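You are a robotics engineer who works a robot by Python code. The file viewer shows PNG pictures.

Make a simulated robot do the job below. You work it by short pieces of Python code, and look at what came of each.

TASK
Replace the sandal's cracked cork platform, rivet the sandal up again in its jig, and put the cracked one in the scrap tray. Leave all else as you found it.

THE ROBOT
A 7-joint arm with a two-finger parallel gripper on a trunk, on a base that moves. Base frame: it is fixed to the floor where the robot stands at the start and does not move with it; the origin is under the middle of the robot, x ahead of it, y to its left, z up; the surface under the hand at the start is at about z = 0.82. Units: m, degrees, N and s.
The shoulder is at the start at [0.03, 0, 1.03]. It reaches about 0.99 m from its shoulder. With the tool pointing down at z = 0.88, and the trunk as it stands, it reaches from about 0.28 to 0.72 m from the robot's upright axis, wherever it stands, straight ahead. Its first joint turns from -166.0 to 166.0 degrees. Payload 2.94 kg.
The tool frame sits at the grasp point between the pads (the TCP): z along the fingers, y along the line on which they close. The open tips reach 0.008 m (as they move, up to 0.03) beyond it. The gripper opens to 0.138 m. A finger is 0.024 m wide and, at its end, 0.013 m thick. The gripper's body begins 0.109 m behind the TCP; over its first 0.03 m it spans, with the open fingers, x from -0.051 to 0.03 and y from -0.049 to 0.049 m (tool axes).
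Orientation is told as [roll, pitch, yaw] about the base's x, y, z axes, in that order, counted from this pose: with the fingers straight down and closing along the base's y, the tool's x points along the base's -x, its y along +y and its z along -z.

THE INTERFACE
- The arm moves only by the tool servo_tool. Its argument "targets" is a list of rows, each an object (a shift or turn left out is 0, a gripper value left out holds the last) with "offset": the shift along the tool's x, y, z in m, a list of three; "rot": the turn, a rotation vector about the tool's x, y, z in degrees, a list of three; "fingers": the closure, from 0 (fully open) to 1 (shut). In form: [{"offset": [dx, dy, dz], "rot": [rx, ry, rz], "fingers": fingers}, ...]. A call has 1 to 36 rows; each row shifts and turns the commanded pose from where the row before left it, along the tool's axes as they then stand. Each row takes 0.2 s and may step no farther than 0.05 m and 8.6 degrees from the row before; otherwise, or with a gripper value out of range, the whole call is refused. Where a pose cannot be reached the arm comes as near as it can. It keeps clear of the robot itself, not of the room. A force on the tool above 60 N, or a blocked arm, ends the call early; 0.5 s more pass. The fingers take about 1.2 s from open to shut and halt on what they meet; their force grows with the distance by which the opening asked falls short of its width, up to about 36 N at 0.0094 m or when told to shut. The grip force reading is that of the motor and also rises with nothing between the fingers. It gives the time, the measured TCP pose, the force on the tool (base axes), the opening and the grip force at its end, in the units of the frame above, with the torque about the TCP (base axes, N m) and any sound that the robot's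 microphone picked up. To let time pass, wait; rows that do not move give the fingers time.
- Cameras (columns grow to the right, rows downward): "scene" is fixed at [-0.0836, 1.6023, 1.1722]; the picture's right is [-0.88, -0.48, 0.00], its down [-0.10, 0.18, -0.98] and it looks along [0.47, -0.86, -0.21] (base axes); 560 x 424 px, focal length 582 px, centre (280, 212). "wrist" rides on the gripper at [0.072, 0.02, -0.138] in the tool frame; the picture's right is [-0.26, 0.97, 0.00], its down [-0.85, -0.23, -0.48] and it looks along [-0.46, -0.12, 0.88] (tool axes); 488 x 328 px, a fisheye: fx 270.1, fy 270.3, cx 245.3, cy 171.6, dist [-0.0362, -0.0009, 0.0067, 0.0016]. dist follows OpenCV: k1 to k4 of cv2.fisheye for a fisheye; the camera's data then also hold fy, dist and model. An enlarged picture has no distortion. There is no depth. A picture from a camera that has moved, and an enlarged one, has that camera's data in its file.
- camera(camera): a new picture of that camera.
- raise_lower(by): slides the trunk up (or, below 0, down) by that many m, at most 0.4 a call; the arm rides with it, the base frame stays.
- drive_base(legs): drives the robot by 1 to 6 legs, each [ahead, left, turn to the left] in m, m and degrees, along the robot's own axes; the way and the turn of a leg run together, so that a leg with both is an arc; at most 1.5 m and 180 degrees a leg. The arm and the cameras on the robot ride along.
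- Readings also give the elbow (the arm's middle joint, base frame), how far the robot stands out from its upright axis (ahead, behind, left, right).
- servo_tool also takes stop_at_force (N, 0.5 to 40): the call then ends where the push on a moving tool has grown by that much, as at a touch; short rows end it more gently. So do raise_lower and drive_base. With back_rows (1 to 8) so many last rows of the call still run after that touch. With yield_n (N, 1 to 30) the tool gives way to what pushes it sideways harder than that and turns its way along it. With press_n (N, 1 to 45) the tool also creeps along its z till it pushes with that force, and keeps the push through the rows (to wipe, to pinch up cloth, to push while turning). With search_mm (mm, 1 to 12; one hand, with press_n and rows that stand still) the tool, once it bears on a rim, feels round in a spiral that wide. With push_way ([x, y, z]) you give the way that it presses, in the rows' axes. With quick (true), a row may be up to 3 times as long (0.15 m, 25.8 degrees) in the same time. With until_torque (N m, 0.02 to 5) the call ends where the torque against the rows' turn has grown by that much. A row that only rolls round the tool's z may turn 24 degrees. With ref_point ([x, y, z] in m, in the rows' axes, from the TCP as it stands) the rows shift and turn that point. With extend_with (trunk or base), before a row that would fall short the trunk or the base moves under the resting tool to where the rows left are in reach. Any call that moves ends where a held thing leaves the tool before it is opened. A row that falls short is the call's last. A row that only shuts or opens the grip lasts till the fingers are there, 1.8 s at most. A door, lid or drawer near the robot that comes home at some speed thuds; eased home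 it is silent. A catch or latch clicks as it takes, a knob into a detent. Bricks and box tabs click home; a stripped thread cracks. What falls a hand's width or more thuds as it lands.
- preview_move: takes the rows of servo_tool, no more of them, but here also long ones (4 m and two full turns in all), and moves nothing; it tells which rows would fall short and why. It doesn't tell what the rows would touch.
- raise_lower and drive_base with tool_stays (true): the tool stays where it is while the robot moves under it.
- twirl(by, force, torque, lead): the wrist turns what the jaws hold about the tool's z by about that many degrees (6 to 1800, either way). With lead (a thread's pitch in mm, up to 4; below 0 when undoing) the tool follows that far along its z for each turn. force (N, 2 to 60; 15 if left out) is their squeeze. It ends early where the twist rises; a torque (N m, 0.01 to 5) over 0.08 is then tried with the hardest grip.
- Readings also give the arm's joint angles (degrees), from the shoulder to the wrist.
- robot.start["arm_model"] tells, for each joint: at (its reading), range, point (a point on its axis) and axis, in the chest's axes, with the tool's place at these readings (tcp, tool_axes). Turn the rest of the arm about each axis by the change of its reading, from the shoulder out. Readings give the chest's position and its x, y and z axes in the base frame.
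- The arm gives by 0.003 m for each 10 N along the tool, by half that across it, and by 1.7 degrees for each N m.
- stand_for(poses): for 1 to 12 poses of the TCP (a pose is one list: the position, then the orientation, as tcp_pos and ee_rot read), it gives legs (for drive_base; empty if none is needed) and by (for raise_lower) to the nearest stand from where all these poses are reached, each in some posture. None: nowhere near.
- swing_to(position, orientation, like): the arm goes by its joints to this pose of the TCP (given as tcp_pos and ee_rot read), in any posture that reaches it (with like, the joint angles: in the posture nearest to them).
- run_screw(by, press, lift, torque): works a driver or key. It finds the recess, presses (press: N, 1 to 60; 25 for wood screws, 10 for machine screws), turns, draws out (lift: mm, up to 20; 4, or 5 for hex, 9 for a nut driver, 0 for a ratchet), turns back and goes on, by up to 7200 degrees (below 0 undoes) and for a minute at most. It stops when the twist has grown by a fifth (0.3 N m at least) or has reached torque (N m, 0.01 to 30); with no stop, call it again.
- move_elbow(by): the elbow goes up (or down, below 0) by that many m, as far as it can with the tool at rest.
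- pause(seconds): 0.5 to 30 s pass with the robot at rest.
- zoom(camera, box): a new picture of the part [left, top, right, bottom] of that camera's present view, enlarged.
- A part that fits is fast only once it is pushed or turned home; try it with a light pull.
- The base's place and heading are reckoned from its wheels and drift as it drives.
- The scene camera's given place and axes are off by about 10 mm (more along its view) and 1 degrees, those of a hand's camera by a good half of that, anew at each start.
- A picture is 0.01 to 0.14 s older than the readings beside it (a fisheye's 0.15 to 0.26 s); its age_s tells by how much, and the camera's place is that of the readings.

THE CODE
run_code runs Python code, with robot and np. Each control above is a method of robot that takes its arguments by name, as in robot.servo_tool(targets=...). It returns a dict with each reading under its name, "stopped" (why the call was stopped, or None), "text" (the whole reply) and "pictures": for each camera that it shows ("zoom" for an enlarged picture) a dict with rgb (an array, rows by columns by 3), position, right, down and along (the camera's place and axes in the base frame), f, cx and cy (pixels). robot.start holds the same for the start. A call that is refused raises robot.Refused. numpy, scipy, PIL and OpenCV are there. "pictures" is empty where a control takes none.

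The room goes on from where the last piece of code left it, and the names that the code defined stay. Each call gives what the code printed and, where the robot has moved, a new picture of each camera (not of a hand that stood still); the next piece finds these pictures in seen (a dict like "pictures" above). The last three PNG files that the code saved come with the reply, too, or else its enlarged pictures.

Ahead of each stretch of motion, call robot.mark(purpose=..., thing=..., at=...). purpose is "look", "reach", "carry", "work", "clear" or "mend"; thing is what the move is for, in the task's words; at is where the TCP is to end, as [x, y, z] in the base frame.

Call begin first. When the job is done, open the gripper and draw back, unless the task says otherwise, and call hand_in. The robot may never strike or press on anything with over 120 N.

Request:
begin()

```text
The code runs in /workdir/runs/start0.
time_s: 0.0
tcp_pos: [0.3955, 0.2004, 1.053]
ee_rot: [0.1, 0.0, 0.0]
wrist_force: [0.6, 0.5, -0.5]
moment: [0.0, 0.02, 0.01]
grip_width: 0.1381
grasp_force: 0.0
joint angles: [-19.9, 5.9, 9.3, 99.5, -1.0, 74.7, 29.5]
elbow: [0.0946, 0.0265, 1.3847]
trunk travel left (down, up): [-0.25, 0.204]
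robot x, y, heading: [0.0023, -0.0006, -0.0]
stands out: [0.448, 0.283, 0.292, 0.283]
chest position: [0.0005, -0.0006, 1.03]
chest axes: [[1.0, 0.0, 0.0], [0.0, 1.0, 0.0], [0.0, 0.0, 1.0]]
at 0 s; pictures: scene, wrist
```

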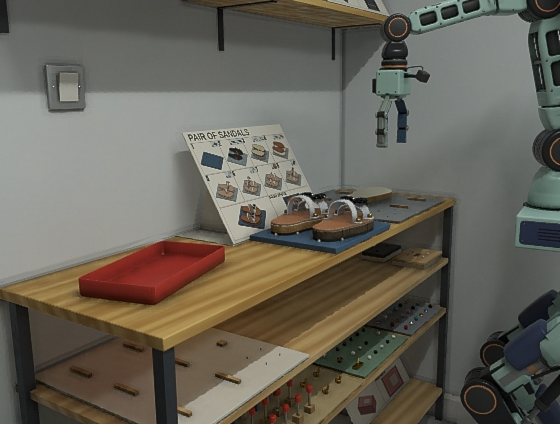

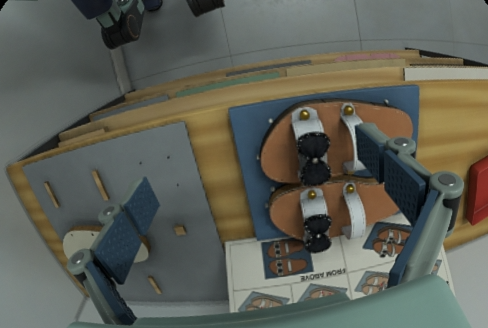

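```python
from PIL import Image
import os
print(robot.start.keys())
for k,v in robot.start['pictures'].items():
    print(k,{a:b for a,b in v.items() if a!='rgb'})
def z(cam,box,name):
    r=robot.zoom(camera=cam,box=box)
    p=r['pictures']['zoom']
    Image.fromarray(p['rgb']).save(name)
    print(name,p['rgb'].shape,{a:b for a,b in p.items() if a!='rgb'})
    return p
p1=z('scene',[175,115,325,250],'a.png')
p2=z('scene',[245,175,395,260],'b.png')
p3=z('wrist',[220,70,440,270],'c.png')
```

```text
dict_keys(['stopped', 'text', 'time_s', 'tcp_pos', 'ee_rot', 'wrist_force', 'moment', 'grip_width', 'grasp_force', 'joint angles', 'elbow', 'trunk travel left (down, up)', 'robot x, y, heading', 'stands out', 'chest position', 'chest axes', 'pictures', 'arm_model'])
scene {'position': array([-0.0836,  1.6023,  1.1722]), 'right': array([-0.8753, -0.4835,  0.    ]), 'down': array([-0.1003,  0.1816, -0.9782]), 'along': array([ 0.473 , -0.8563, -0.2075]), 'f': 582.5, 'cx': 280.0, 'cy': 212.0, 'age_s': 0.037}
wrist {'position': array([0.3256, 0.22  , 1.1909]), 'right': array([0.262 , 0.9651, 0.    ]), 'down': array([ 0.8485, -0.2303,  0.4764]), 'along': array([ 0.4597, -0.1247, -0.8792]), 'f': 270.1, 'cx': 245.3, 'cy': 171.6, 'fy': 270.3, 'dist': array([-0.0362, -0.0009,  0.0067,  0.0016]), 'model': 'fisheye', 'age_s': 0.203}
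a.png (424, 560, 3) {'position': array([-0.0836,  1.6023,  1.1722]), 'right': array([-0.8753, -0.4835,  0.    ]), 'down': array([-0.1003,  0.1816, -0.9782]), 'along': array([ 0.473 , -0.8563, -0.2075]), 'f': 1829.4, 'cx': 374.2, 'cy': 304.7, 'age_s': 0.037}
b.png (424, 560, 3) {'position': array([-0.0836,  1.6023,  1.1722]), 'right': array([-0.8753, -0.4835,  0.    ]), 'down': array([-0.1003,  0.1816, -0.9782]), 'along': array([ 0.473 , -0.8563, -0.2075]), 'f': 2174.5, 'cx': 130.7, 'cy': 191.5, 'age_s': 0.037}
c.png (488, 488, 3) {'position': array([0.3256, 0.22  , 1.1909]), 'right': array([0.262 , 0.9651, 0.    ]), 'down': array([ 0.8485, -0.2303,  0.4764]), 'along': array([ 0.4597, -0.1247, -0.8792]), 'f': 454.9, 'cx': 45.0, 'cy': 248.0, 'age_s': 0.203}
at 0 s; pictures: a.png, b.png, c.png
```

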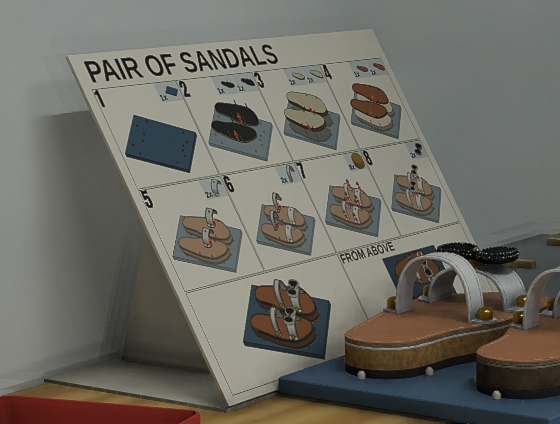

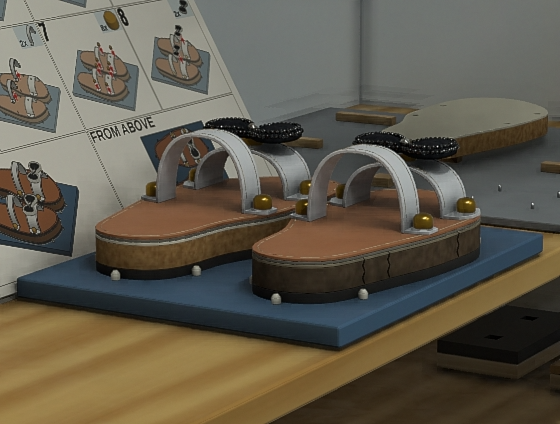

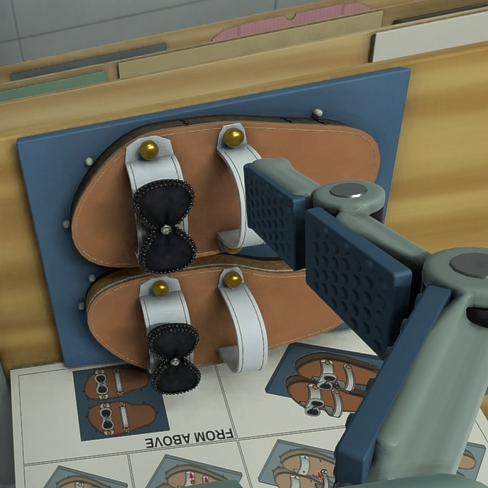

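```python
p1=z('scene',[195,135,255,185],'a.png')
p2=z('scene',[245,130,305,180],'b.png')
p3=z('scene',[210,160,270,210],'c.png')
```

```text
a.png (424, 560, 3) {'position': array([-0.0836,  1.6023,  1.1722]), 'right': array([-0.8753, -0.4835,  0.    ]), 'down': array([-0.1003,  0.1816, -0.9782]), 'along': array([ 0.473 , -0.8563, -0.2075]), 'f': 4939.3, 'cx': 746.4, 'cy': 653.0, 'age_s': 0.037}
b.png (424, 560, 3) {'position': array([-0.0836,  1.6023,  1.1722]), 'right': array([-0.8753, -0.4835,  0.    ]), 'down': array([-0.1003,  0.1816, -0.9782]), 'along': array([ 0.473 , -0.8563, -0.2075]), 'f': 4939.3, 'cx': 322.4, 'cy': 695.4, 'age_s': 0.037}
c.png (424, 560, 3) {'position': array([-0.0836,  1.6023,  1.1722]), 'right': array([-0.8753, -0.4835,  0.    ]), 'down': array([-0.1003,  0.1816, -0.9782]), 'along': array([ 0.473 , -0.8563, -0.2075]), 'f': 4939.3, 'cx': 619.2, 'cy': 441.0, 'age_s': 0.037}
at 0 s; pictures: a.png, b.png, c.png
```

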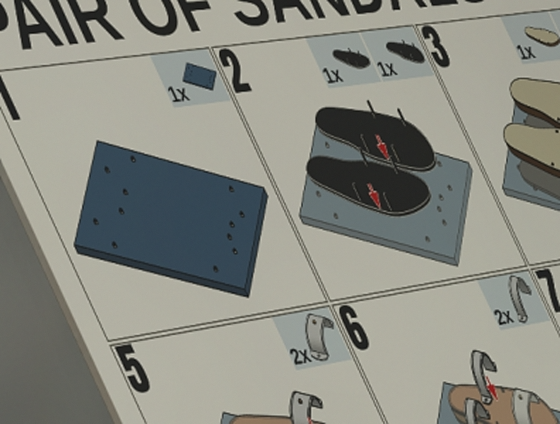

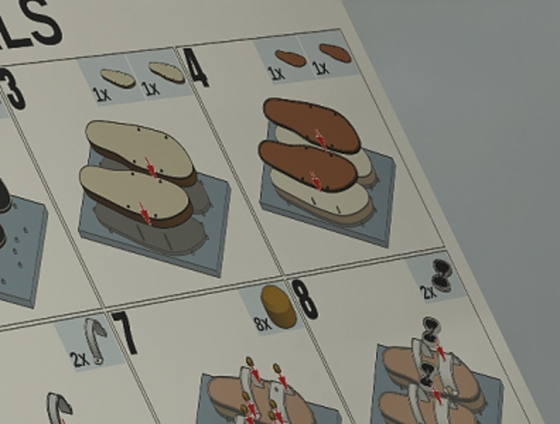

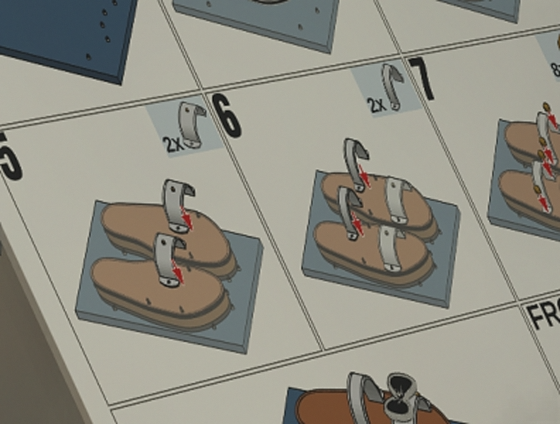

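```python
p1=z('scene',[255,155,315,205],'a.png')
p2=z('scene',[310,170,460,230],'b.png')
p3=z('wrist',[10,110,240,320],'c.png')
```

```text
a.png (424, 560, 3) {'position': array([-0.0836,  1.6023,  1.1722]), 'right': array([-0.8753, -0.4835,  0.    ]), 'down': array([-0.1003,  0.1816, -0.9782]), 'along': array([ 0.473 , -0.8563, -0.2075]), 'f': 4939.3, 'cx': 237.6, 'cy': 483.4, 'age_s': 0.037}
b.png (424, 560, 3) {'position': array([-0.0836,  1.6023,  1.1722]), 'right': array([-0.8753, -0.4835,  0.    ]), 'down': array([-0.1003,  0.1816, -0.9782]), 'along': array([ 0.473 , -0.8563, -0.2075]), 'f': 2174.5, 'cx': -112.0, 'cy': 256.8, 'age_s': 0.037}
c.png (488, 488, 3) {'position': array([0.3256, 0.22  , 1.1909]), 'right': array([0.262 , 0.9651, 0.    ]), 'down': array([ 0.8485, -0.2303,  0.4764]), 'along': array([ 0.4597, -0.1247, -0.8792]), 'f': 326.6, 'cx': 494.3, 'cy': 142.8, 'age_s': 0.203}
at 0 s; pictures: a.png, b.png, c.png
```

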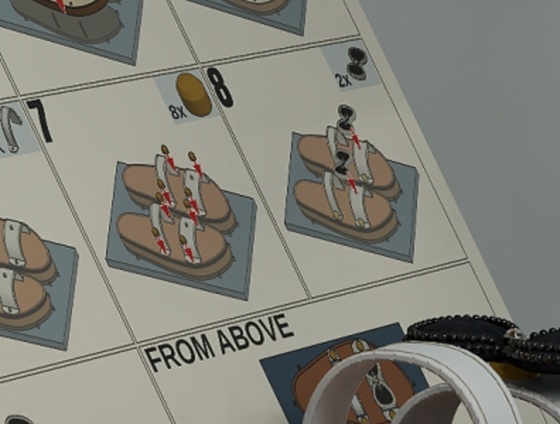

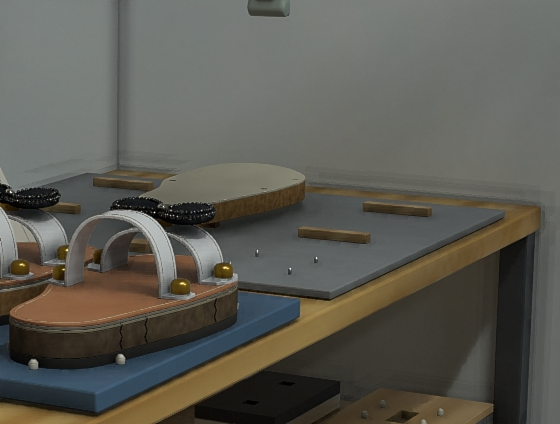

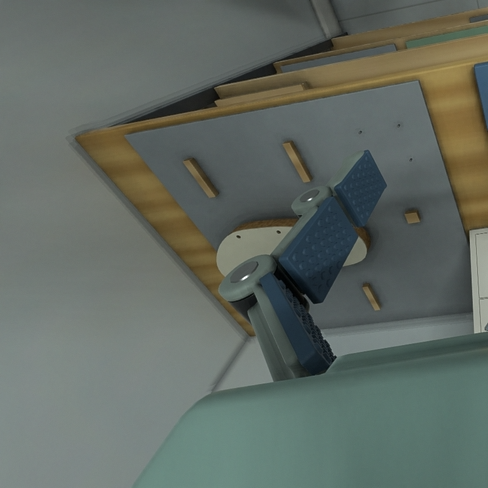

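```python
p1=z('scene',[310,190,380,243],'a.png')
p2=z('wrist',[280,95,380,195],'b.png')
p3=z('wrist',[120,140,210,250],'c.png')
print(robot.start['arm_model'])
print(robot.start['text'])
```

```text
a.png (424, 560, 3) {'position': array([-0.0836,  1.6023,  1.1722]), 'right': array([-0.8753, -0.4835,  0.    ]), 'down': array([-0.1003,  0.1816, -0.9782]), 'along': array([ 0.473 , -0.8563, -0.2075]), 'f': 4659.7, 'cx': -240.0, 'cy': 176.0, 'age_s': 0.037}
b.png (488, 488, 3) {'position': array([0.3256, 0.22  , 1.1909]), 'right': array([0.262 , 0.9651, 0.    ]), 'down': array([ 0.8485, -0.2303,  0.4764]), 'along': array([ 0.4597, -0.1247, -0.8792]), 'f': 1107.0, 'cx': -143.6, 'cy': 370.2, 'age_s': 0.203}
c.png (488, 488, 3) {'position': array([0.3256, 0.22  , 1.1909]), 'right': array([0.262 , 0.9651, 0.    ]), 'down': array([ 0.8485, -0.2303,  0.4764]), 'along': array([ 0.4597, -0.1247, -0.8792]), 'f': 1072.0, 'cx': 595.0, 'cy': 137.1, 'age_s': 0.203}
{'at': [-19.91, 5.92, 9.33, 99.48, -0.99, 74.67, 29.46], 'range': [[-164.0, 164.0], [-84.0, 118.0], [-147.0, 147.0], [2.0, 147.0], [-164.0, 164.0], [-115.0, 115.0], [-172.0, 172.0]], 'point': [[0.03, 0.0, -0.14], [0.03, 0.0, 0.0], [0.0405, 0.0038, 0.1074], [0.0946, 0.0293, 0.3546], [0.1968, 0.0864, 0.358], [0.3967, 0.1992, 0.295], [0.3967, 0.1992, 0.225]], 'axis': [[0.0, 0.0, -1.0], [-0.3406, 0.9402, 0.0], [0.097, 0.0352, 0.9947], [-0.4877, 0.8728, 0.0167], [0.8397, 0.4743, -0.2644], [-0.4918, 0.8707, 0.0001], [0.0, 0.0001, -1.0]], 'slides': [False, False, False, False, False, False, False], 'tcp': [0.3967, 0.1993, 0.023], 'tool_axes': [[-1.0, 0.0001, 0.0], [0.0001, 1.0, 0.0001], [0.0, 0.0001, -1.0]]}
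time_s: 0.0
tcp_pos: [0.3955, 0.2004, 1.053]
ee_rot: [0.1, 0.0, 0.0]
wrist_force: [0.6, 0.5, -0.5]
moment: [0.0, 0.02, 0.01]
grip_width: 0.1381
grasp_force: 0.0
joint angles: [-19.9, 5.9, 9.3, 99.5, -1.0, 74.7, 29.5]
elbow: [0.0946, 0.0265, 1.3847]
trunk travel left (down, up): [-0.25, 0.204]
robot x, y, heading: [0.0023, -0.0006, -0.0]
stands out: [0.448, 0.283, 0.292, 0.283]
chest position: [0.0005, -0.0006, 1.03]
chest axes: [[1.0, 0.0, 0.0], [0.0, 1.0, 0.0], [0.0, 0.0, 1.0]]
at 0 s; pictures: a.png, b.png, c.png
```

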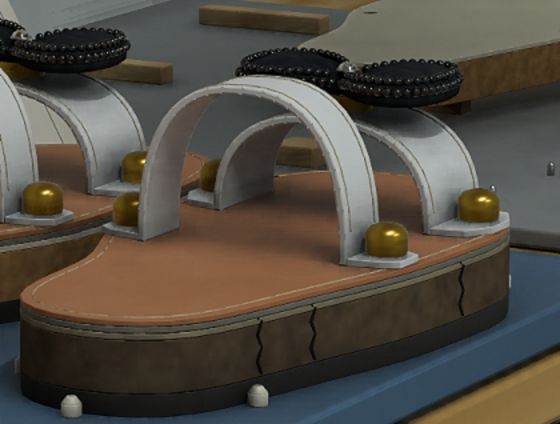

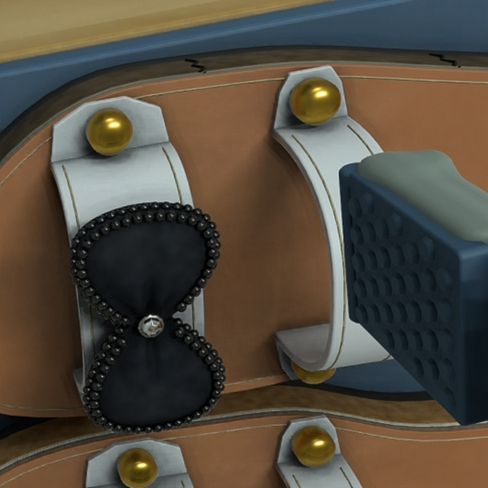

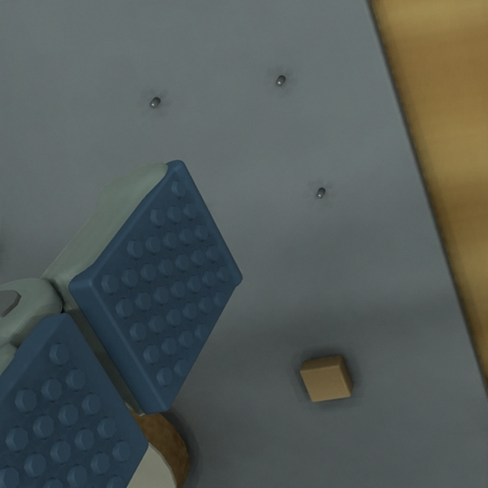

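```python
import cv2
from scipy.spatial.transform import Rotation as Rot
from scipy.optimize import least_squares
np.set_printoptions(precision=4,suppress=True,linewidth=150)
def camR(p): 
    M=np.stack([p['right'],p['down'],p['along']],1)
    U,_,Vt=np.linalg.svd(M); return U@Vt
def ray(p,u,v):
    if p.get('model')=='fisheye':
        K=np.array([[p['f'],0,p['cx']],[0,p['fy'],p['cy']],[0,0,1]])
        x,y=cv2.fisheye.undistortPoints(np.array([[[u,v]]],float),K,np.array(p['dist']).reshape(4,1))[0,0]
    else:
        x=(u-p['cx'])/p['f'];y=(v-p['cy'])/p['f']
    d=camR(p)@np.array([x,y,1.]);return np.array(p['position']),d/np.linalg.norm(d)
def onz(p,u,v,zz):
    o,d=ray(p,u,v);return o+d*(zz-o[2])/d[2]
def tri(obs):
    A=np.zeros((3,3));b=np.zeros(3);rs=[]
    for p,u,v in obs:
        o,d=ray(p,u,v);M=np.eye(3)-np.outer(d,d);A+=M;b+=M@o;rs.append((o,M))
    X=np.linalg.solve(A,b)
    return X,[round(float(np.linalg.norm(M@(X-o))),4) for o,M in rs]
def proj(p,X):
    c=camR(p).T@(np.array(X)-p['position'])
    if p.get('model')=='fisheye':
        r=np.hypot(c[0],c[1]);th=np.arctan2(r,c[2]);k=p['dist']
        td=th*(1+k[0]*th**2+k[1]*th**4+k[2]*th**6+k[3]*th**8)
        return np.array([p['cx']+p['f']*td*c[0]/r,p['cy']+p['fy']*td*c[1]/r])
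    return np.array([p['cx']+p['f']*c[0]/c[2],p['cy']+p['f']*c[1]/c[2]])
S1,W1,W2=p1,p2,p3
print('capA (toe near)',tri([(S1,479,205),(W1,109,132)]))
print('capB (instep near)',tri([(S1,387,240),(W1,315,101)]))
print('capD (instep far)',tri([(S1,129,209),(W1,315,365)]))
print('bow gem',tri([(S1,348,68),(W1,151,326)]))
print('other sandal caps',tri([(S1,42,200),(W1,312,446)]),tri([(S1,136,167),(W1,137,467)]))
for uv in [(155,102),(280,81),(321,193),(326,380)]:
    print(uv,onz(W2,*uv,0.828))
W0=robot.start['pictures']['wrist'];S0=robot.start['pictures']['scene']
for uv in [(229,107),(418,86),(256,238),(186,122),(20,165),(224,300),(64,243),(150,245),(470,170),(484,130),(476,222)]:
    print(uv,onz(W0,*uv,0.83))
for uv in [(79,278),(163,240),(225,247),(155,286)]:
    print('tray',uv,onz(S0,*uv,0.85))
for uv in [(0,289),(163,338),(455,199)]:
    print('table',uv,onz(S0,*uv,0.82))
```

```text
capA (toe near) (array([0.419 , 0.2625, 0.8693]), [0.0166, 0.0166])
capB (instep near) (array([0.4257, 0.3208, 0.8697]), [0.0162, 0.0162])
capD (instep far) (array([0.5118, 0.3138, 0.8712]), [0.0159, 0.0159])
bow gem (array([0.4629, 0.2593, 0.91  ]), [0.0159, 0.0159])
other sandal caps (array([0.5426, 0.3106, 0.871 ]), [0.016, 0.016]) (array([0.5362, 0.2536, 0.871 ]), [0.0156, 0.0156])
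(155, 102) [0.4572 0.0118 0.828 ]
(280, 81) [0.4614 0.0609 0.828 ]
(321, 193) [0.5112 0.0571 0.828 ]
(326, 380) [0.6014 0.0228 0.828 ]
(229, 107) [0.4112 0.1736 0.83  ]
(418, 86) [0.4384 0.4686 0.83  ]
(256, 238) [0.6505 0.1518 0.83  ]
(186, 122) [0.4149 0.1084 0.83  ]
(20, 165) [ 0.3781 -0.2742  0.83  ]
(224, 300) [0.8281 0.0324 0.83  ]
(64, 243) [ 0.5858 -0.2866  0.83  ]
(150, 245) [ 0.6228 -0.0535  0.83  ]
(470, 170) [0.6331 0.6207 0.83  ]
(484, 130) [0.5479 0.6514 0.83  ]
(476, 222) [0.809  0.6976 0.83  ]
tray (79, 278) [0.6894 0.9253 0.85  ]
tray (163, 240) [0.7317 0.6522 0.85  ]
tray (225, 247) [0.5815 0.6346 0.85  ]
tray (155, 286) [0.5458 0.8939 0.85  ]
table (0, 289) [0.8372 0.975  0.82  ]
table (163, 338) [0.4434 0.9973 0.82  ]
table (455, 199) [ 0.3191 -0.3054  0.82  ]
at 0 s; pictures: none, as the robot has not moved
```

```python
import time, pickle
R0=np.diag([-1.,1,-1])
def Rof(e): return Rot.from_euler('xyz',e,degrees=True).as_matrix()@R0
def eul(R): return Rot.from_matrix(R@R0.T).as_euler('xyz',degrees=True)
V={}
last=robot.start
def tiles(size=110,step=90,box=(0,0,488,328)):
    out=[]
    nx=int(np.ceil((box[2]-box[0]-size)/step))+1;ny=int(np.ceil((box[3]-box[1]-size)/step))+1
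    for y in np.linspace(box[1],box[3]-size,ny):
        for x in np.linspace(box[0],box[2]-size,nx):
            b=[int(x),int(y),int(x)+size,int(y)+size]
            try:
                p=robot.zoom(camera='wrist',box=b)['pictures']['zoom'];p['box']=b;out.append(p)
            except robot.Refused as e: print('ref',b,e)
    return out
t=time.time()
r=robot.camera(camera='wrist')
print(r.keys(),r['text'])
T=tiles()
print(len(T),time.time()-t,[ (round(p['f']),p['rgb'].shape[:2]) for p in T])
print(T[0]['position'],T[0]['along'],T[5]['along'])
```

```text
dict_keys(['stopped', 'text', 'taken', 'pictures']) taken
24 14.387358665466309 [(259, (488, 488)), (704, (488, 488)), (865, (488, 488)), (870, (488, 488)), (713, (488, 488)), (258, (488, 488)), (531, (488, 488)), (859, (488, 488)), (1089, (488, 488)), (1092, (488, 488)), (874, (488, 488)), (542, (488, 488)), (556, (488, 488)), (886, (488, 488)), (1107, (488, 488)), (1112, (488, 488)), (899, (488, 488)), (568, (488, 488)), (429, (488, 488)), (743, (488, 488)), (923, (488, 488)), (928, (488, 488)), (758, (488, 488)), (439, (488, 488))]
[0.3256 0.22   1.1909] [ 0.4597 -0.1247 -0.8792] [ 0.4597 -0.1247 -0.8792]
at 0 s; pictures: 036_zoom.png, 037_zoom.png, 038_zoom.png
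```

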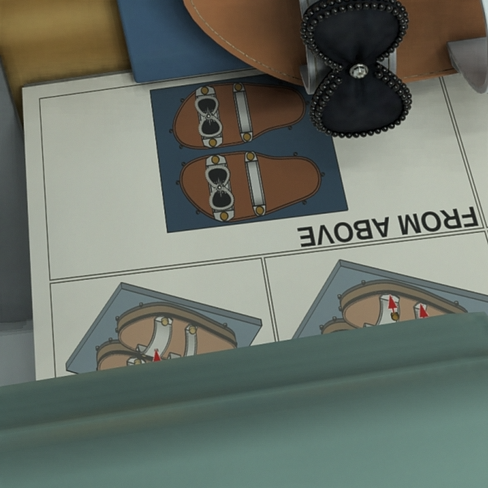

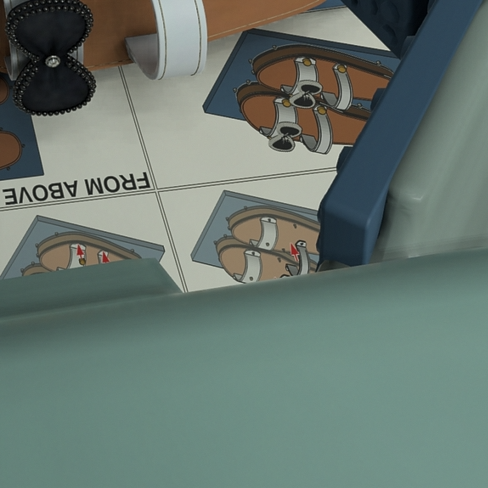

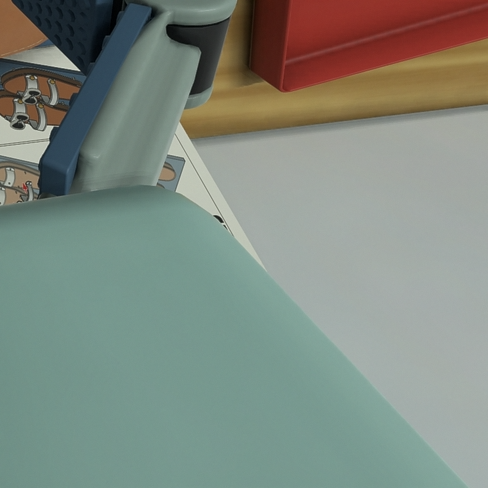

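```python
for k in ['tcp_pos','ee_rot','grip_width','robot x, y, heading','chest position']: print(k,repr(robot.start[k]))
print([repr(float(x)) for x in W0['position']],[repr(float(x)) for x in W0['along']])
V['s0']=dict(tiles=T,base=W0,tcp=np.array(robot.start['tcp_pos']),rot=np.array(robot.start['ee_rot']),w=robot.start['grip_width'])
def sample(view,D):
    # D: (h,w,3) directions in camera axes
    h,w=D.shape[:2];out=np.zeros((h,w,3),np.uint8);best=np.zeros((h,w))
    b=view['base'];r=np.hypot(D[...,0],D[...,1])+1e-12;th=np.arctan2(r,D[...,2]);k=b['dist']
    td=th*(1+k[0]*th**2+k[1]*th**4+k[2]*th**6+k[3]*th**8)
    out=cv2.remap(np.ascontiguousarray(b['rgb']),(b['cx']+b['f']*td*D[...,0]/r-0.5).astype(np.float32),(b['cy']+b['fy']*td*D[...,1]/r-0.5).astype(np.float32),cv2.INTER_CUBIC)
    zz=np.maximum(D[...,2],1e-6)
    for p in view['tiles']:
        u=p['cx']+p['f']*D[...,0]/zz-0.5;v=p['cy']+p['f']*D[...,1]/zz-0.5
        H,Wd=p['rgb'].shape[:2]
        m=(u>1)&(v>1)&(u<Wd-2)&(v<H-2)&(p['f']>best)
        if m.any():
            im=cv2.remap(np.ascontiguousarray(p['rgb']),np.clip(u,-5,2000).astype(np.float32),np.clip(v,-5,2000).astype(np.float32),cv2.INTER_CUBIC)
            out[m]=im[m];best[m]=p['f']
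    return out
CAL=np.zeros(6)  # correction of the camera in its own axes: rotvec(rad), shift(m)
def campose(view,cal=None):
    cal=CAL if cal is None else cal
    Rc=camR(view['base']);return np.array(view['base']['position'])+Rc@cal[3:6],Rc@Rot.from_rotvec(cal[:3]).as_matrix()
def ortho(view,x0,x1,y0,y1,zz,res=0.0003,grid=0.01,name=None,marks=()):
    # picture: right = +y, down = +x  (as the hand camera sees it)
    xs=np.arange(x0,x1,res)+res/2;ys=np.arange(y0,y1,res)+res/2
    P=np.stack(np.broadcast_arrays(xs[:,None],ys[None,:],np.full((1,1),zz)),-1)
    o,Rc=campose(view);im=sample(view,(P-o)@Rc).copy()
    if grid:
        for x in np.arange(np.ceil(x0/grid)*grid,x1,grid):
            v=int((x-x0)/res);cv2.line(im,(0,v),(8,v),(255,255,0),1);cv2.putText(im,'%d'%round(x*1000),(10,v+4),0,0.35,(255,255,0),1)
        for y in np.arange(np.ceil(y0/grid)*grid,y1,grid):
            u=int((y-y0)/res);cv2.line(im,(u,0),(u,8),(255,255,0),1);cv2.putText(im,'%d'%round(y*1000),(u-10,20),0,0.35,(255,255,0),1)
    for m in marks:
        cv2.drawMarker(im,(int((m[1]-y0)/res),int((m[0]-x0)/res)),(255,0,0),cv2.MARKER_CROSS,9,1)
    if name: Image.fromarray(im).save(name)
    return im
ortho(V['s0'],0.38,0.70,0.13,0.50,0.862,res=0.0004,grid=0.02,name='a.png')
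ortho(V['s0'],0.36,0.86,-0.36,0.16,0.826,res=0.0006,grid=0.04,name='b.png')
```

```text
tcp_pos [0.3955, 0.2004, 1.053]
ee_rot [0.1, 0.0, 0.0]
grip_width 0.1381
robot x, y, heading [0.0023, -0.0006, -0.0]
chest position [0.0005, -0.0006, 1.03]
['0.3256', '0.22', '1.1909'] ['0.4597', '-0.1247', '-0.8792']
at 0 s; pictures: a.png, b.png
```

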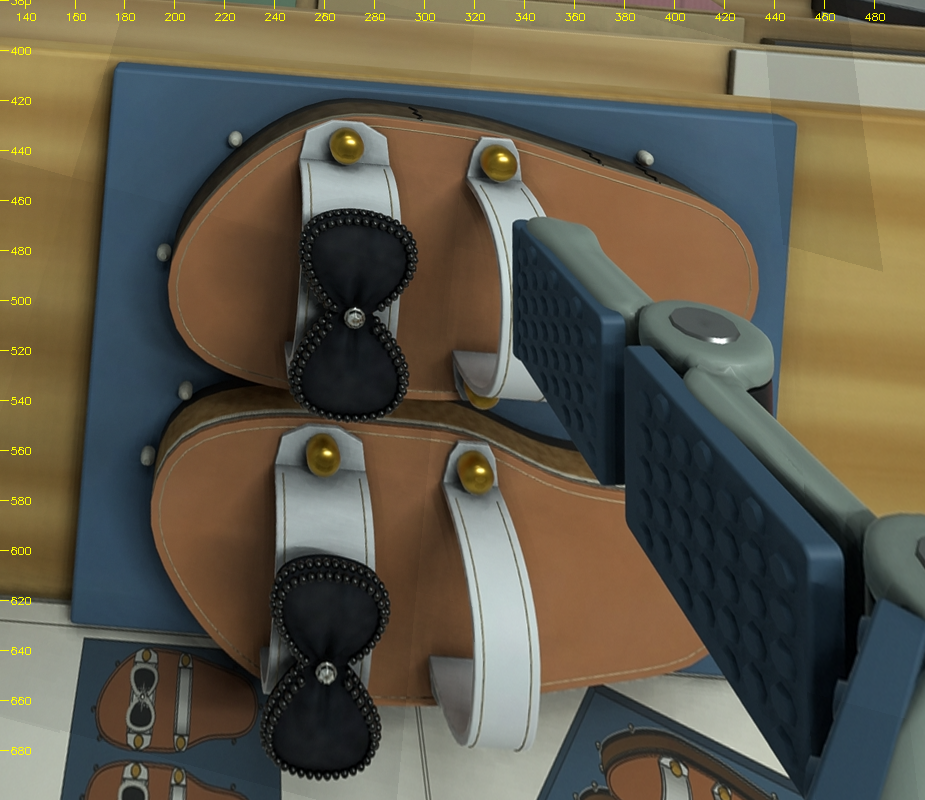

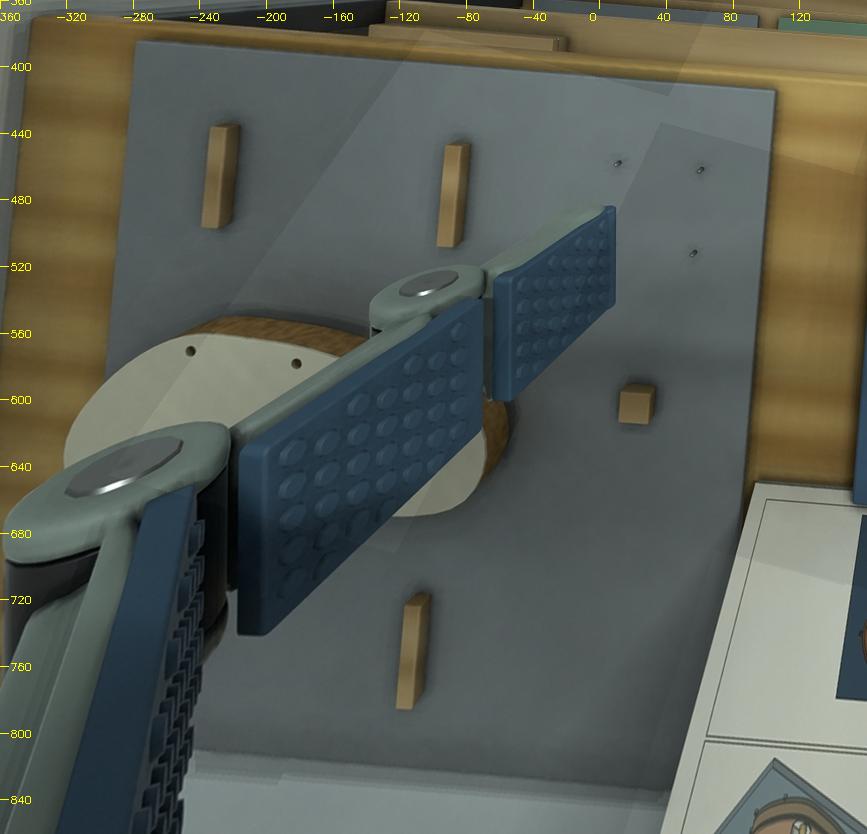

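```python
st=dict(pos=np.array(robot.start['tcp_pos']),rot=np.array(robot.start['ee_rot']),w=robot.start['grip_width'],f=0.0)
LOG=[]
def upd(r,quiet=False):
    global last
    last=r;st['pos']=np.array(r['tcp_pos']);st['rot']=np.array(r['ee_rot']);st['w']=r['grip_width'];LOG.append({k:v for k,v in r.items() if k!='pictures'})
    if not quiet: print('t',r['time_s'],'pos',r['tcp_pos'],'rot',r['ee_rot'],'F',r['wrist_force'],'M',r['moment'],'w',r['grip_width'],'g',r['grasp_force'],'stop',r['stopped'],{k:r[k] for k in r if 'sound' in k or 'heard' in k})
    return r
def mkrows(poses,p0=None,Ra=None):
    # poses: list of (pos,R,fingers or None)
    p=st['pos'] if p0 is None else p0;R=Rof(st['rot']) if Ra is None else Ra;rows=[]
    for q,Q,f in poses:
        row={'offset':[float(x) for x in R.T@(q-p)],'rot':[float(x) for x in Rot.from_matrix(R.T@Q).as_rotvec(degrees=True)]}
        if f is not None: row['fingers']=float(np.clip(f,0,1))
        rows.append(row);p,R=q,Q
    return rows
def path(wps,rot=None,f=None,vmax=0.04,blend=0.03,fspan=(0,1),rspan=(0,1),p0=None,rot0=None,nmin=2):
    p0=st['pos'] if p0 is None else np.array(p0,float);Ra=Rof(st['rot'] if rot0 is None else rot0);Rb=Ra if rot is None else Rof(rot)
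    P=[p0]+[np.array(w,float) for w in wps];pts=[P[0]]
    for i in range(1,len(P)-1):
        a,b,c=P[i-1],P[i],P[i+1];la,lc=np.linalg.norm(b-a),np.linalg.norm(c-b);d=min(blend,la*0.5,lc*0.5)
        s,e=b+(a-b)/la*d,b+(c-b)/lc*d
        pts+=[(1-t)**2*s+2*t*(1-t)*b+t*t*e for t in np.linspace(0,1,12)]
    pts.append(P[-1]);pts=np.array(pts);L=np.r_[0,np.cumsum(np.linalg.norm(np.diff(pts,axis=0),axis=1)+1e-9)]
    rv=Rot.from_matrix(Ra.T@Rb).as_rotvec();ang=np.degrees(np.linalg.norm(rv))
    n=nmin
    while True:
        t=np.arange(n+1)/n;k=min(0.5,2.5/n);wv=np.minimum(1,np.minimum((t[1:]+t[:-1])/2,1-(t[1:]+t[:-1])/2)/k+0.15);s=np.r_[0,np.cumsum(wv)]/wv.sum()
        sr=np.clip((s-rspan[0])/(rspan[1]-rspan[0]),0,1)
        if np.diff(s).max()*L[-1]<=vmax and np.diff(sr).max()*ang<=8.0: break
        n+=1
    out=[]
    for si,ri in zip(s[1:],sr[1:]):
        q=np.array([np.interp(si*L[-1],L,pts[:,j]) for j in range(3)])
        ff=None if f is None else st['f']+(f-st['f'])*np.clip((si-fspan[0])/(fspan[1]-fspan[0]),0,1)
        out.append((q,Ra@Rot.from_rotvec(rv*ri).as_matrix(),ff))
    return out
def run(poses,quiet=False,**kw):
    rows=mkrows(poses);r=robot.servo_tool(targets=rows,**kw)
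    fs=[x['fingers'] for x in rows if 'fingers' in x]
    if fs: st['f']=fs[-1]
    return upd(r,quiet)
def go(wps,rot=None,f=None,kw={},**k): return run(path(wps,rot,f,**k),**kw)
def snap(name,size=110,step=90,box=(60,0,430,300),extra=()):
    b=robot.camera(camera='wrist')['pictures']['wrist'];T=tiles(size,step,box) if box else []
    for e in extra: T+=tiles(*e)
    V[name]=dict(tiles=T,base=b,tcp=st['pos'].copy(),rot=st['rot'].copy(),w=st['w'])
    return V[name]
robot.mark(purpose='reach',thing='rivet cap',at=[0.44,0.32,0.99])
r=go([[0.44,0.32,0.99]],rot=[0,0,-5],f=0.78)
print(r['text'])
v=snap('s1',box=(60,20,430,300))
print(v['base']['position'],v['base']['along'],st['pos']+Rof(st['rot'])@[0.072,0.02,-0.138])
ortho(v,0.38,0.70,0.13,0.50,0.862,res=0.0004,grid=0.02,name='a.png')
```

```text
t 1.7 pos [0.4417, 0.3193, 0.9889] rot [-0.3, -0.2, -4.6] F [-1.2, 0.2, -1.0] M [0.01, -0.01, -0.02] w 0.03 g 0.3 stop None {}
time_s: 1.7
tcp_pos: [0.4417, 0.3193, 0.9889]
ee_rot: [-0.3, -0.2, -4.6]
wrist_force: [-1.2, 0.2, -1.0]
moment: [0.01, -0.01, -0.02]
grip_width: 0.03
grasp_force: 0.3
joint angles: [-29.5, 24.7, 11.7, 84.8, -5.5, 71.1, 46.7]
elbow: [0.1863, 0.0949, 1.3427]
joints allow a turn about the tool's z of: [140.0, -260.0]
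trunk travel left (down, up): [-0.25, 0.204]
robot x, y, heading: [0.0023, -0.0006, -0.0]
stands out: [0.493, 0.283, 0.371, 0.283]
chest position: [0.0005, -0.0006, 1.03]
chest axes: [[1.0, 0.0, 0.0], [0.0, 1.0, 0.0], [0.0, 0.0, 1.0]]
[0.3719 0.3467 1.1275] [ 0.4511 -0.1667 -0.8768] [0.3711 0.3458 1.1265]
at 2 s; pictures: scene, wrist, a.png
```

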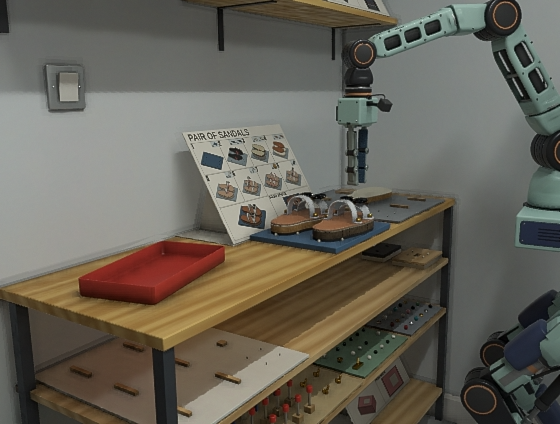

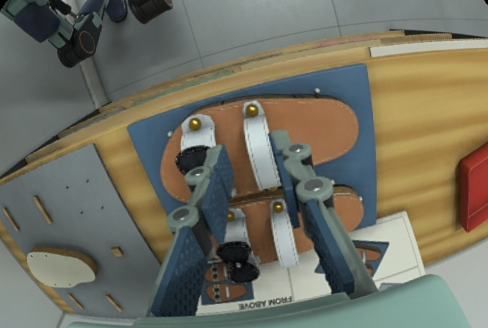

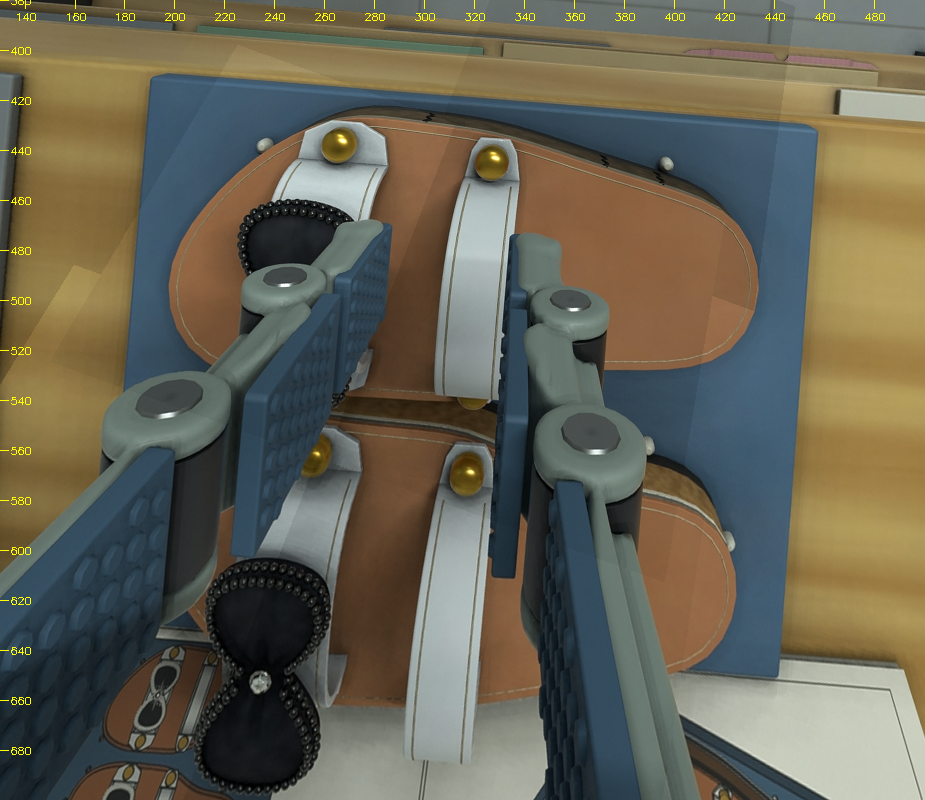

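```python
RCT=R0.T@camR(W0)   # camera axes in the tool frame (nominal)
PCT=np.array([0.072,0.02,-0.138])
def toolfromcam(b):
    R=camR(b)@RCT.T;return np.array(b['position'])-R@PCT,R
for k in V:
    p,R=toolfromcam(V[k]['base']);print(k,p,eul(R),V[k]['tcp'],V[k]['rot'])
AM=robot.start['arm_model']
def fk(q):
    R=np.eye(3);t=np.zeros(3)
    for i in range(7):
        Ri=Rot.from_rotvec(np.radians(q[i]-AM['at'][i])*np.array(AM['axis'][i])/np.linalg.norm(AM['axis'][i])).as_matrix();pt=np.array(AM['point'][i])
        t=t+R@(pt-Ri@pt);R=R@Ri
    return R@AM['tcp']+t,R@np.array(AM['tool_axes']).T
p,R=fk(last['joint angles']);print(p+last['chest position'],eul(R))
for i in range(3):
    b=robot.camera(camera='wrist')['pictures']['wrist'];print(b['position'],b['along'])
def look(view,target=None,uv=None,f=1500,size=(700,700),name=None,marks=(),cal=None):
    # virtual pinhole turned toward a base point or fisheye pixel
    o,Rc=campose(view,cal)
    d=Rc.T@(np.array(target)-o) if target is not None else camR(view['base']).T@ray(view['base'],*uv)[1]
    d/=np.linalg.norm(d)
    rt=RCT.T@np.array([0,1.,0]);rt=rt-d*(rt@d);rt/=np.linalg.norm(rt);dn=np.cross(d,rt);Q=np.stack([rt,dn,d],1)
    w,h=size;u,vv=np.meshgrid(np.arange(w)+0.5-w/2,np.arange(h)+0.5-h/2)
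    im=sample(view,np.stack([u/f,vv/f,np.ones_like(u)],-1)@Q.T).copy()
    L=dict(view=view,Q=Q,f=f,w=w,h=h,im=im.copy())
    for m in marks:
        x,y=lproj(L,m,cal);cv2.drawMarker(im,(int(x),int(y)),(255,0,0),cv2.MARKER_CROSS,9,1)
    for x in range(0,w,50): cv2.line(im,(x,0),(x,6),(255,255,0),1);cv2.putText(im,str(x),(x-8,16),0,0.32,(255,255,0),1)
    for y in range(50,h,50): cv2.line(im,(0,y),(6,y),(255,255,0),1);cv2.putText(im,str(y),(8,y+4),0,0.32,(255,255,0),1)
    if name: Image.fromarray(im).save(name)
    return L
def ldir(L,u,v):
    d=L['Q']@np.array([(u-L['w']/2)/L['f'],(v-L['h']/2)/L['f'],1]);return d/np.linalg.norm(d)
def lproj(L,X,cal=None):
    o,Rc=campose(L['view'],cal);c=L['Q'].T@Rc.T@(np.array(X)-o);return np.array([L['w']/2+L['f']*c[0]/c[2],L['h']/2+L['f']*c[1]/c[2]])
V['s1']['tiles']+=tiles(70,55,(170,110,345,240))
La=look(V['s1'],uv=(250,170),f=1500,size=(900,800),name='a.png')
Lb=look(V['s0'],uv=(140,205),f=1500,size=(700,700),name='b.png')
Lc=look(V['s0'],uv=(380,160),f=1500,size=(700,700),name='c.png')
```

```text
s0 [0.3976 0.2    1.0529] [0. 0. 0.] [0.3955 0.2004 1.053 ] [0.1 0.  0. ]
s1 [0.4425 0.3201 0.9899] [-0.2611 -0.2342 -4.7514] [0.4417 0.3193 0.9889] [-0.3 -0.2 -4.6]
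[0.4422 0.319  0.9894] [-0.2912 -0.1885 -4.7496]
[0.3719 0.3467 1.1275] [ 0.4511 -0.1667 -0.8768]
[0.3719 0.3467 1.1275] [ 0.4511 -0.1667 -0.8768]
[0.3719 0.3467 1.1275] [ 0.4511 -0.1667 -0.8768]
at 2 s; pictures: a.png, b.png, c.png
```

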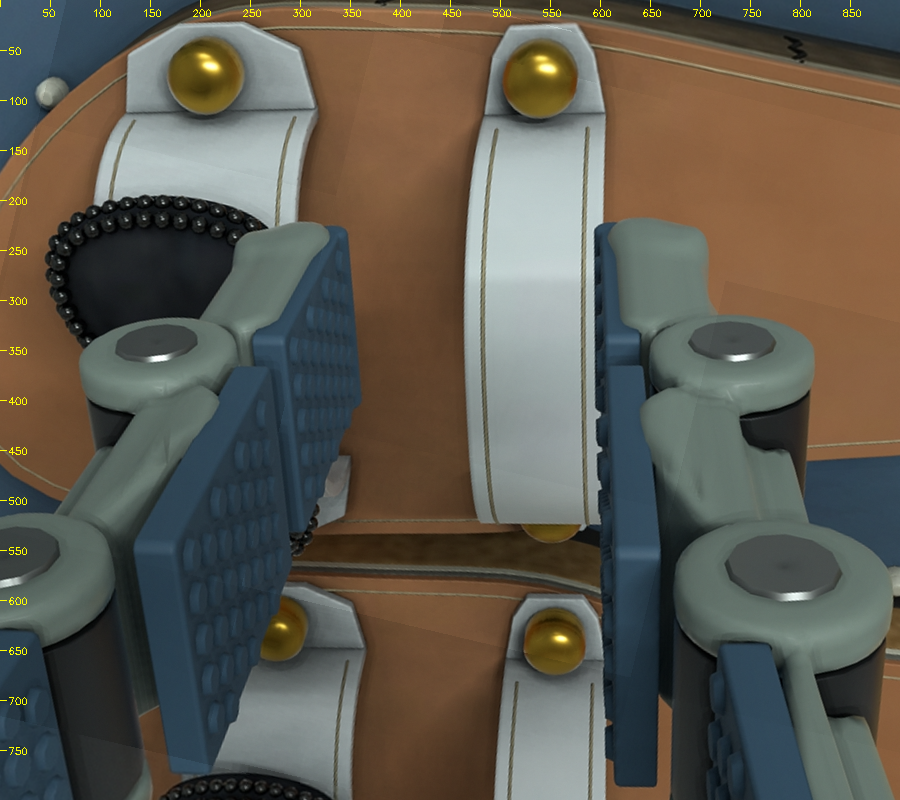

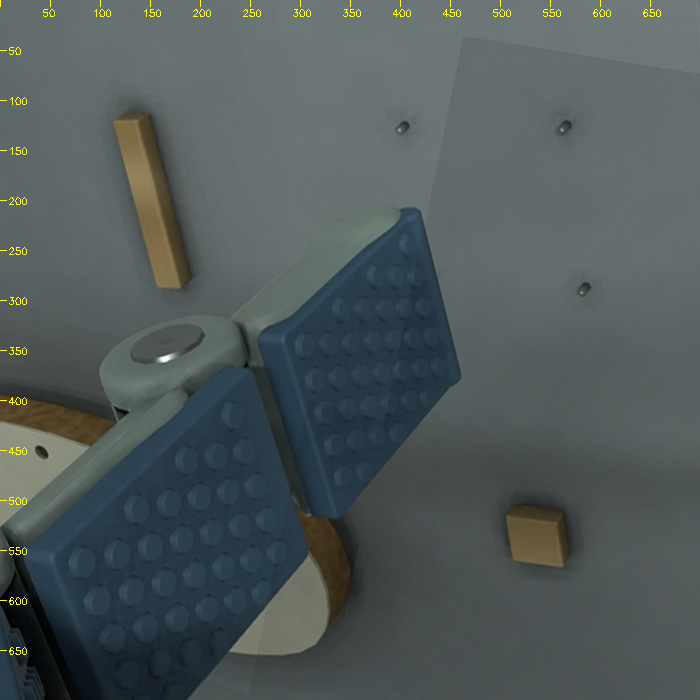

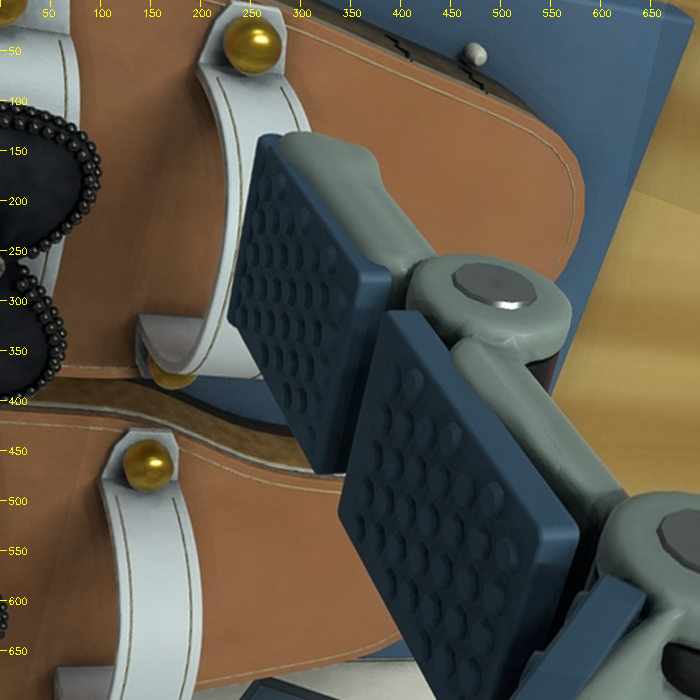

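```python
def fingermask(view,D):
    # True where a direction (camera axes) is free of the hand; rough model
    Dt=D@RCT.T;free=np.ones(D.shape[:2],bool);w=view['w']/2
    for zz in np.arange(-0.125,0.036,0.003):
        t=(zz-PCT[2])/np.where(np.abs(Dt[...,2])<1e-6,1e-6,Dt[...,2]);x=PCT[0]+t*Dt[...,0];y=PCT[1]+t*Dt[...,1]
        lo=w-0.006 if zz>-0.05 else min(w,0.02)-0.008;hi=w+0.027 if zz>-0.04 else max(w,0.04)+0.04
        free&=~((t>0)&(np.abs(x)<0.021)&(np.abs(y)>lo)&(np.abs(y)<hi))
        if zz<-0.105: free&=~((t>0)&(x<0.036)&(np.abs(y)<0.06))
    return free
def orthoD(view,x0,x1,y0,y1,zz,res):
    xs=np.arange(x0,x1,res)+res/2;ys=np.arange(y0,y1,res)+res/2
    P=np.stack(np.broadcast_arrays(xs[:,None],ys[None,:],np.full((1,1),zz)),-1)
    o,Rc=campose(view);D=(P-o)@Rc;D/=np.linalg.norm(D,axis=-1,keepdims=True);return D
def gray(im):
    g=cv2.cvtColor(im,cv2.COLOR_RGB2GRAY).astype(np.float32);g=np.log(g+10);return cv2.GaussianBlur(g,(0,0),0.8)-cv2.GaussianBlur(g,(0,0),6)
def match(a,b,box,zz,res=0.0004,win=12,srch=8,thr=0.88,n=300):
    Da,Db=orthoD(V[a],*box,zz,res),orthoD(V[b],*box,zz,res)
    A,B=gray(sample(V[a],Da)),gray(sample(V[b],Db));m=(fingermask(V[a],Da)&fingermask(V[b],Db)).astype(np.uint8)
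    m=cv2.erode(m,np.ones((2*win+1,2*win+1),np.uint8));k=win+srch+2;m[:k]=0;m[-k:]=0;m[:,:k]=0;m[:,-k:]=0
    c=cv2.goodFeaturesToTrack(A,n,0.01,12,mask=m,blockSize=9);out=[]
    if c is None: return out
    for u,v in c[:,0].astype(int):
        s=cv2.matchTemplate(B[v-win-srch:v+win+srch+1,u-win-srch:u+win+srch+1],A[v-win:v+win+1,u-win:u+win+1],cv2.TM_CCOEFF_NORMED)
        _,mx,_,(i,j)=cv2.minMaxLoc(s)
        if mx<thr or not(0<i<2*srch and 0<j<2*srch): continue
        hx=2*mx-s[j,i-1]-s[j,i+1];hy=2*mx-s[j-1,i]-s[j+1,i];hxy=-(s[j+1,i+1]+s[j-1,i-1]-s[j+1,i-1]-s[j-1,i+1])/4
        H=np.array([[hx,hxy],[hxy,hy]])
        if np.linalg.eigvalsh(H)[0]<0.012: continue
        dd=np.linalg.solve(H,[(s[j,i+1]-s[j,i-1])/2,(s[j+1,i]-s[j-1,i])/2])
        ub,vb=u+i-srch+dd[0],v+j-srch+dd[1]
        db=cv2.getRectSubPix(Db.astype(np.float32),(1,1),(float(ub),float(vb)))[0,0].astype(float)
        out.append([(a,Da[v,u].copy()),(b,db/np.linalg.norm(db))])
    return out
def tri2(obs,cal=None,dp=None):
    A=np.zeros((3,3));b=np.zeros(3);rs=[]
    for k,d in obs:
        o,Rc=campose(V[k],cal);dw=Rc@d;M=np.eye(3)-np.outer(dw,dw);A+=M;b+=M@o;rs.append((o,M))
    X=np.linalg.solve(A,b)
    return X,np.array([M@(X-o) for o,M in rs])
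MT=[]
for box,zz in [((0.40,0.68,0.15,0.47),0.862),((0.39,0.68,0.10,0.50),0.832),((0.38,0.84,-0.30,0.14),0.826),((0.42,0.68,0.2,0.36),0.90),((0.62,0.75,0.12,0.50),0.84),((0.62,0.75,0.12,0.50),0.87),((0.38,0.70,0.45,0.75),0.82)]:
    m=match('s0','s1',box,zz);MT+=m
    if m:
        X=np.array([tri2(o)[0] for o in m]);e=np.array([np.linalg.norm(tri2(o)[1][0]) for o in m])
        print(zz,len(m),np.median(X[:,2]),np.median(e))
```

```text
0.862 2 0.8631298083858471 6.299284674901313e-05
0.832 1 0.8311499238474749 0.00017570498792930994
0.826 1 0.8235743670509181 8.230519322692939e-05
at 2 s; pictures: none, as the robot has not moved
```

```python
import inspect
def match(a,b,box,zz,res=0.0005,win=9,srch=6,thr=0.8,n=400,hmin=0.006,dbg=None):
    Da,Db=orthoD(V[a],*box,zz,res),orthoD(V[b],*box,zz,res)
    ia,ib=sample(V[a],Da),sample(V[b],Db)
    A,B=gray(ia),gray(ib);m=(fingermask(V[a],Da)&fingermask(V[b],Db)).astype(np.uint8)
    k=win+srch+2;m[:k]=0;m[-k:]=0;m[:,:k]=0;m[:,-k:]=0
    c=cv2.goodFeaturesToTrack(A,n,0.003,8,mask=m,blockSize=7);out=[]
    ia=ia.copy()
    for u,v in ([] if c is None else c[:,0].astype(int)):
        s=cv2.matchTemplate(B[v-win-srch:v+win+srch+1,u-win-srch:u+win+srch+1],A[v-win:v+win+1,u-win:u+win+1],cv2.TM_CCOEFF_NORMED)
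        _,mx,_,(i,j)=cv2.minMaxLoc(s)
        if mx<thr or not(0<i<2*srch and 0<j<2*srch): continue
        hx=2*mx-s[j,i-1]-s[j,i+1];hy=2*mx-s[j-1,i]-s[j+1,i];hxy=-(s[j+1,i+1]+s[j-1,i-1]-s[j+1,i-1]-s[j-1,i+1])/4
        H=np.array([[hx,hxy],[hxy,hy]])
        if np.linalg.eigvalsh(H)[0]<hmin: continue
        dd=np.linalg.solve(H,[(s[j,i+1]-s[j,i-1])/2,(s[j+1,i]-s[j-1,i])/2])
        if np.abs(dd).max()>1: continue
        ub,vb=u+i-srch+dd[0],v+j-srch+dd[1]
        db=cv2.getRectSubPix(Db.astype(np.float32),(1,1),(float(ub),float(vb)))[0,0].astype(float)
        out.append([(a,Da[v,u].copy()),(b,db/np.linalg.norm(db))]);cv2.circle(ia,(int(u),int(v)),4,(255,0,0),1)
    if dbg: Image.fromarray(np.hstack([(ia*(0.5+0.5*m[...,None])).astype(np.uint8),ib])).save(dbg)
    return out
MT=[]
for i,(box,zz) in enumerate([((0.40,0.68,0.15,0.47),0.862),((0.39,0.68,0.10,0.50),0.832),((0.38,0.84,-0.30,0.14),0.826),((0.42,0.68,0.2,0.36),0.90),((0.62,0.75,0.12,0.50),0.84),((0.62,0.75,0.12,0.50),0.87),((0.38,0.70,0.45,0.75),0.82)]):
    m=match('s0','s1',box,zz,dbg={0:'a.png',2:'b.png',4:'c.png'}.get(i));MT+=m
    if m:
        X=np.array([tri2(o)[0] for o in m]);e=np.array([np.linalg.norm(tri2(o)[1][0]) for o in m])
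        print(zz,len(m),np.median(X[:,2]),np.median(e))
```

```text
0.862 6 0.863534613122676 0.00011933504398599674
0.832 3 0.8262974763570082 0.00046145787992707724
0.826 10 0.824807249384647 0.0002119090116354009
at 2 s; pictures: a.png, b.png, c.png
```

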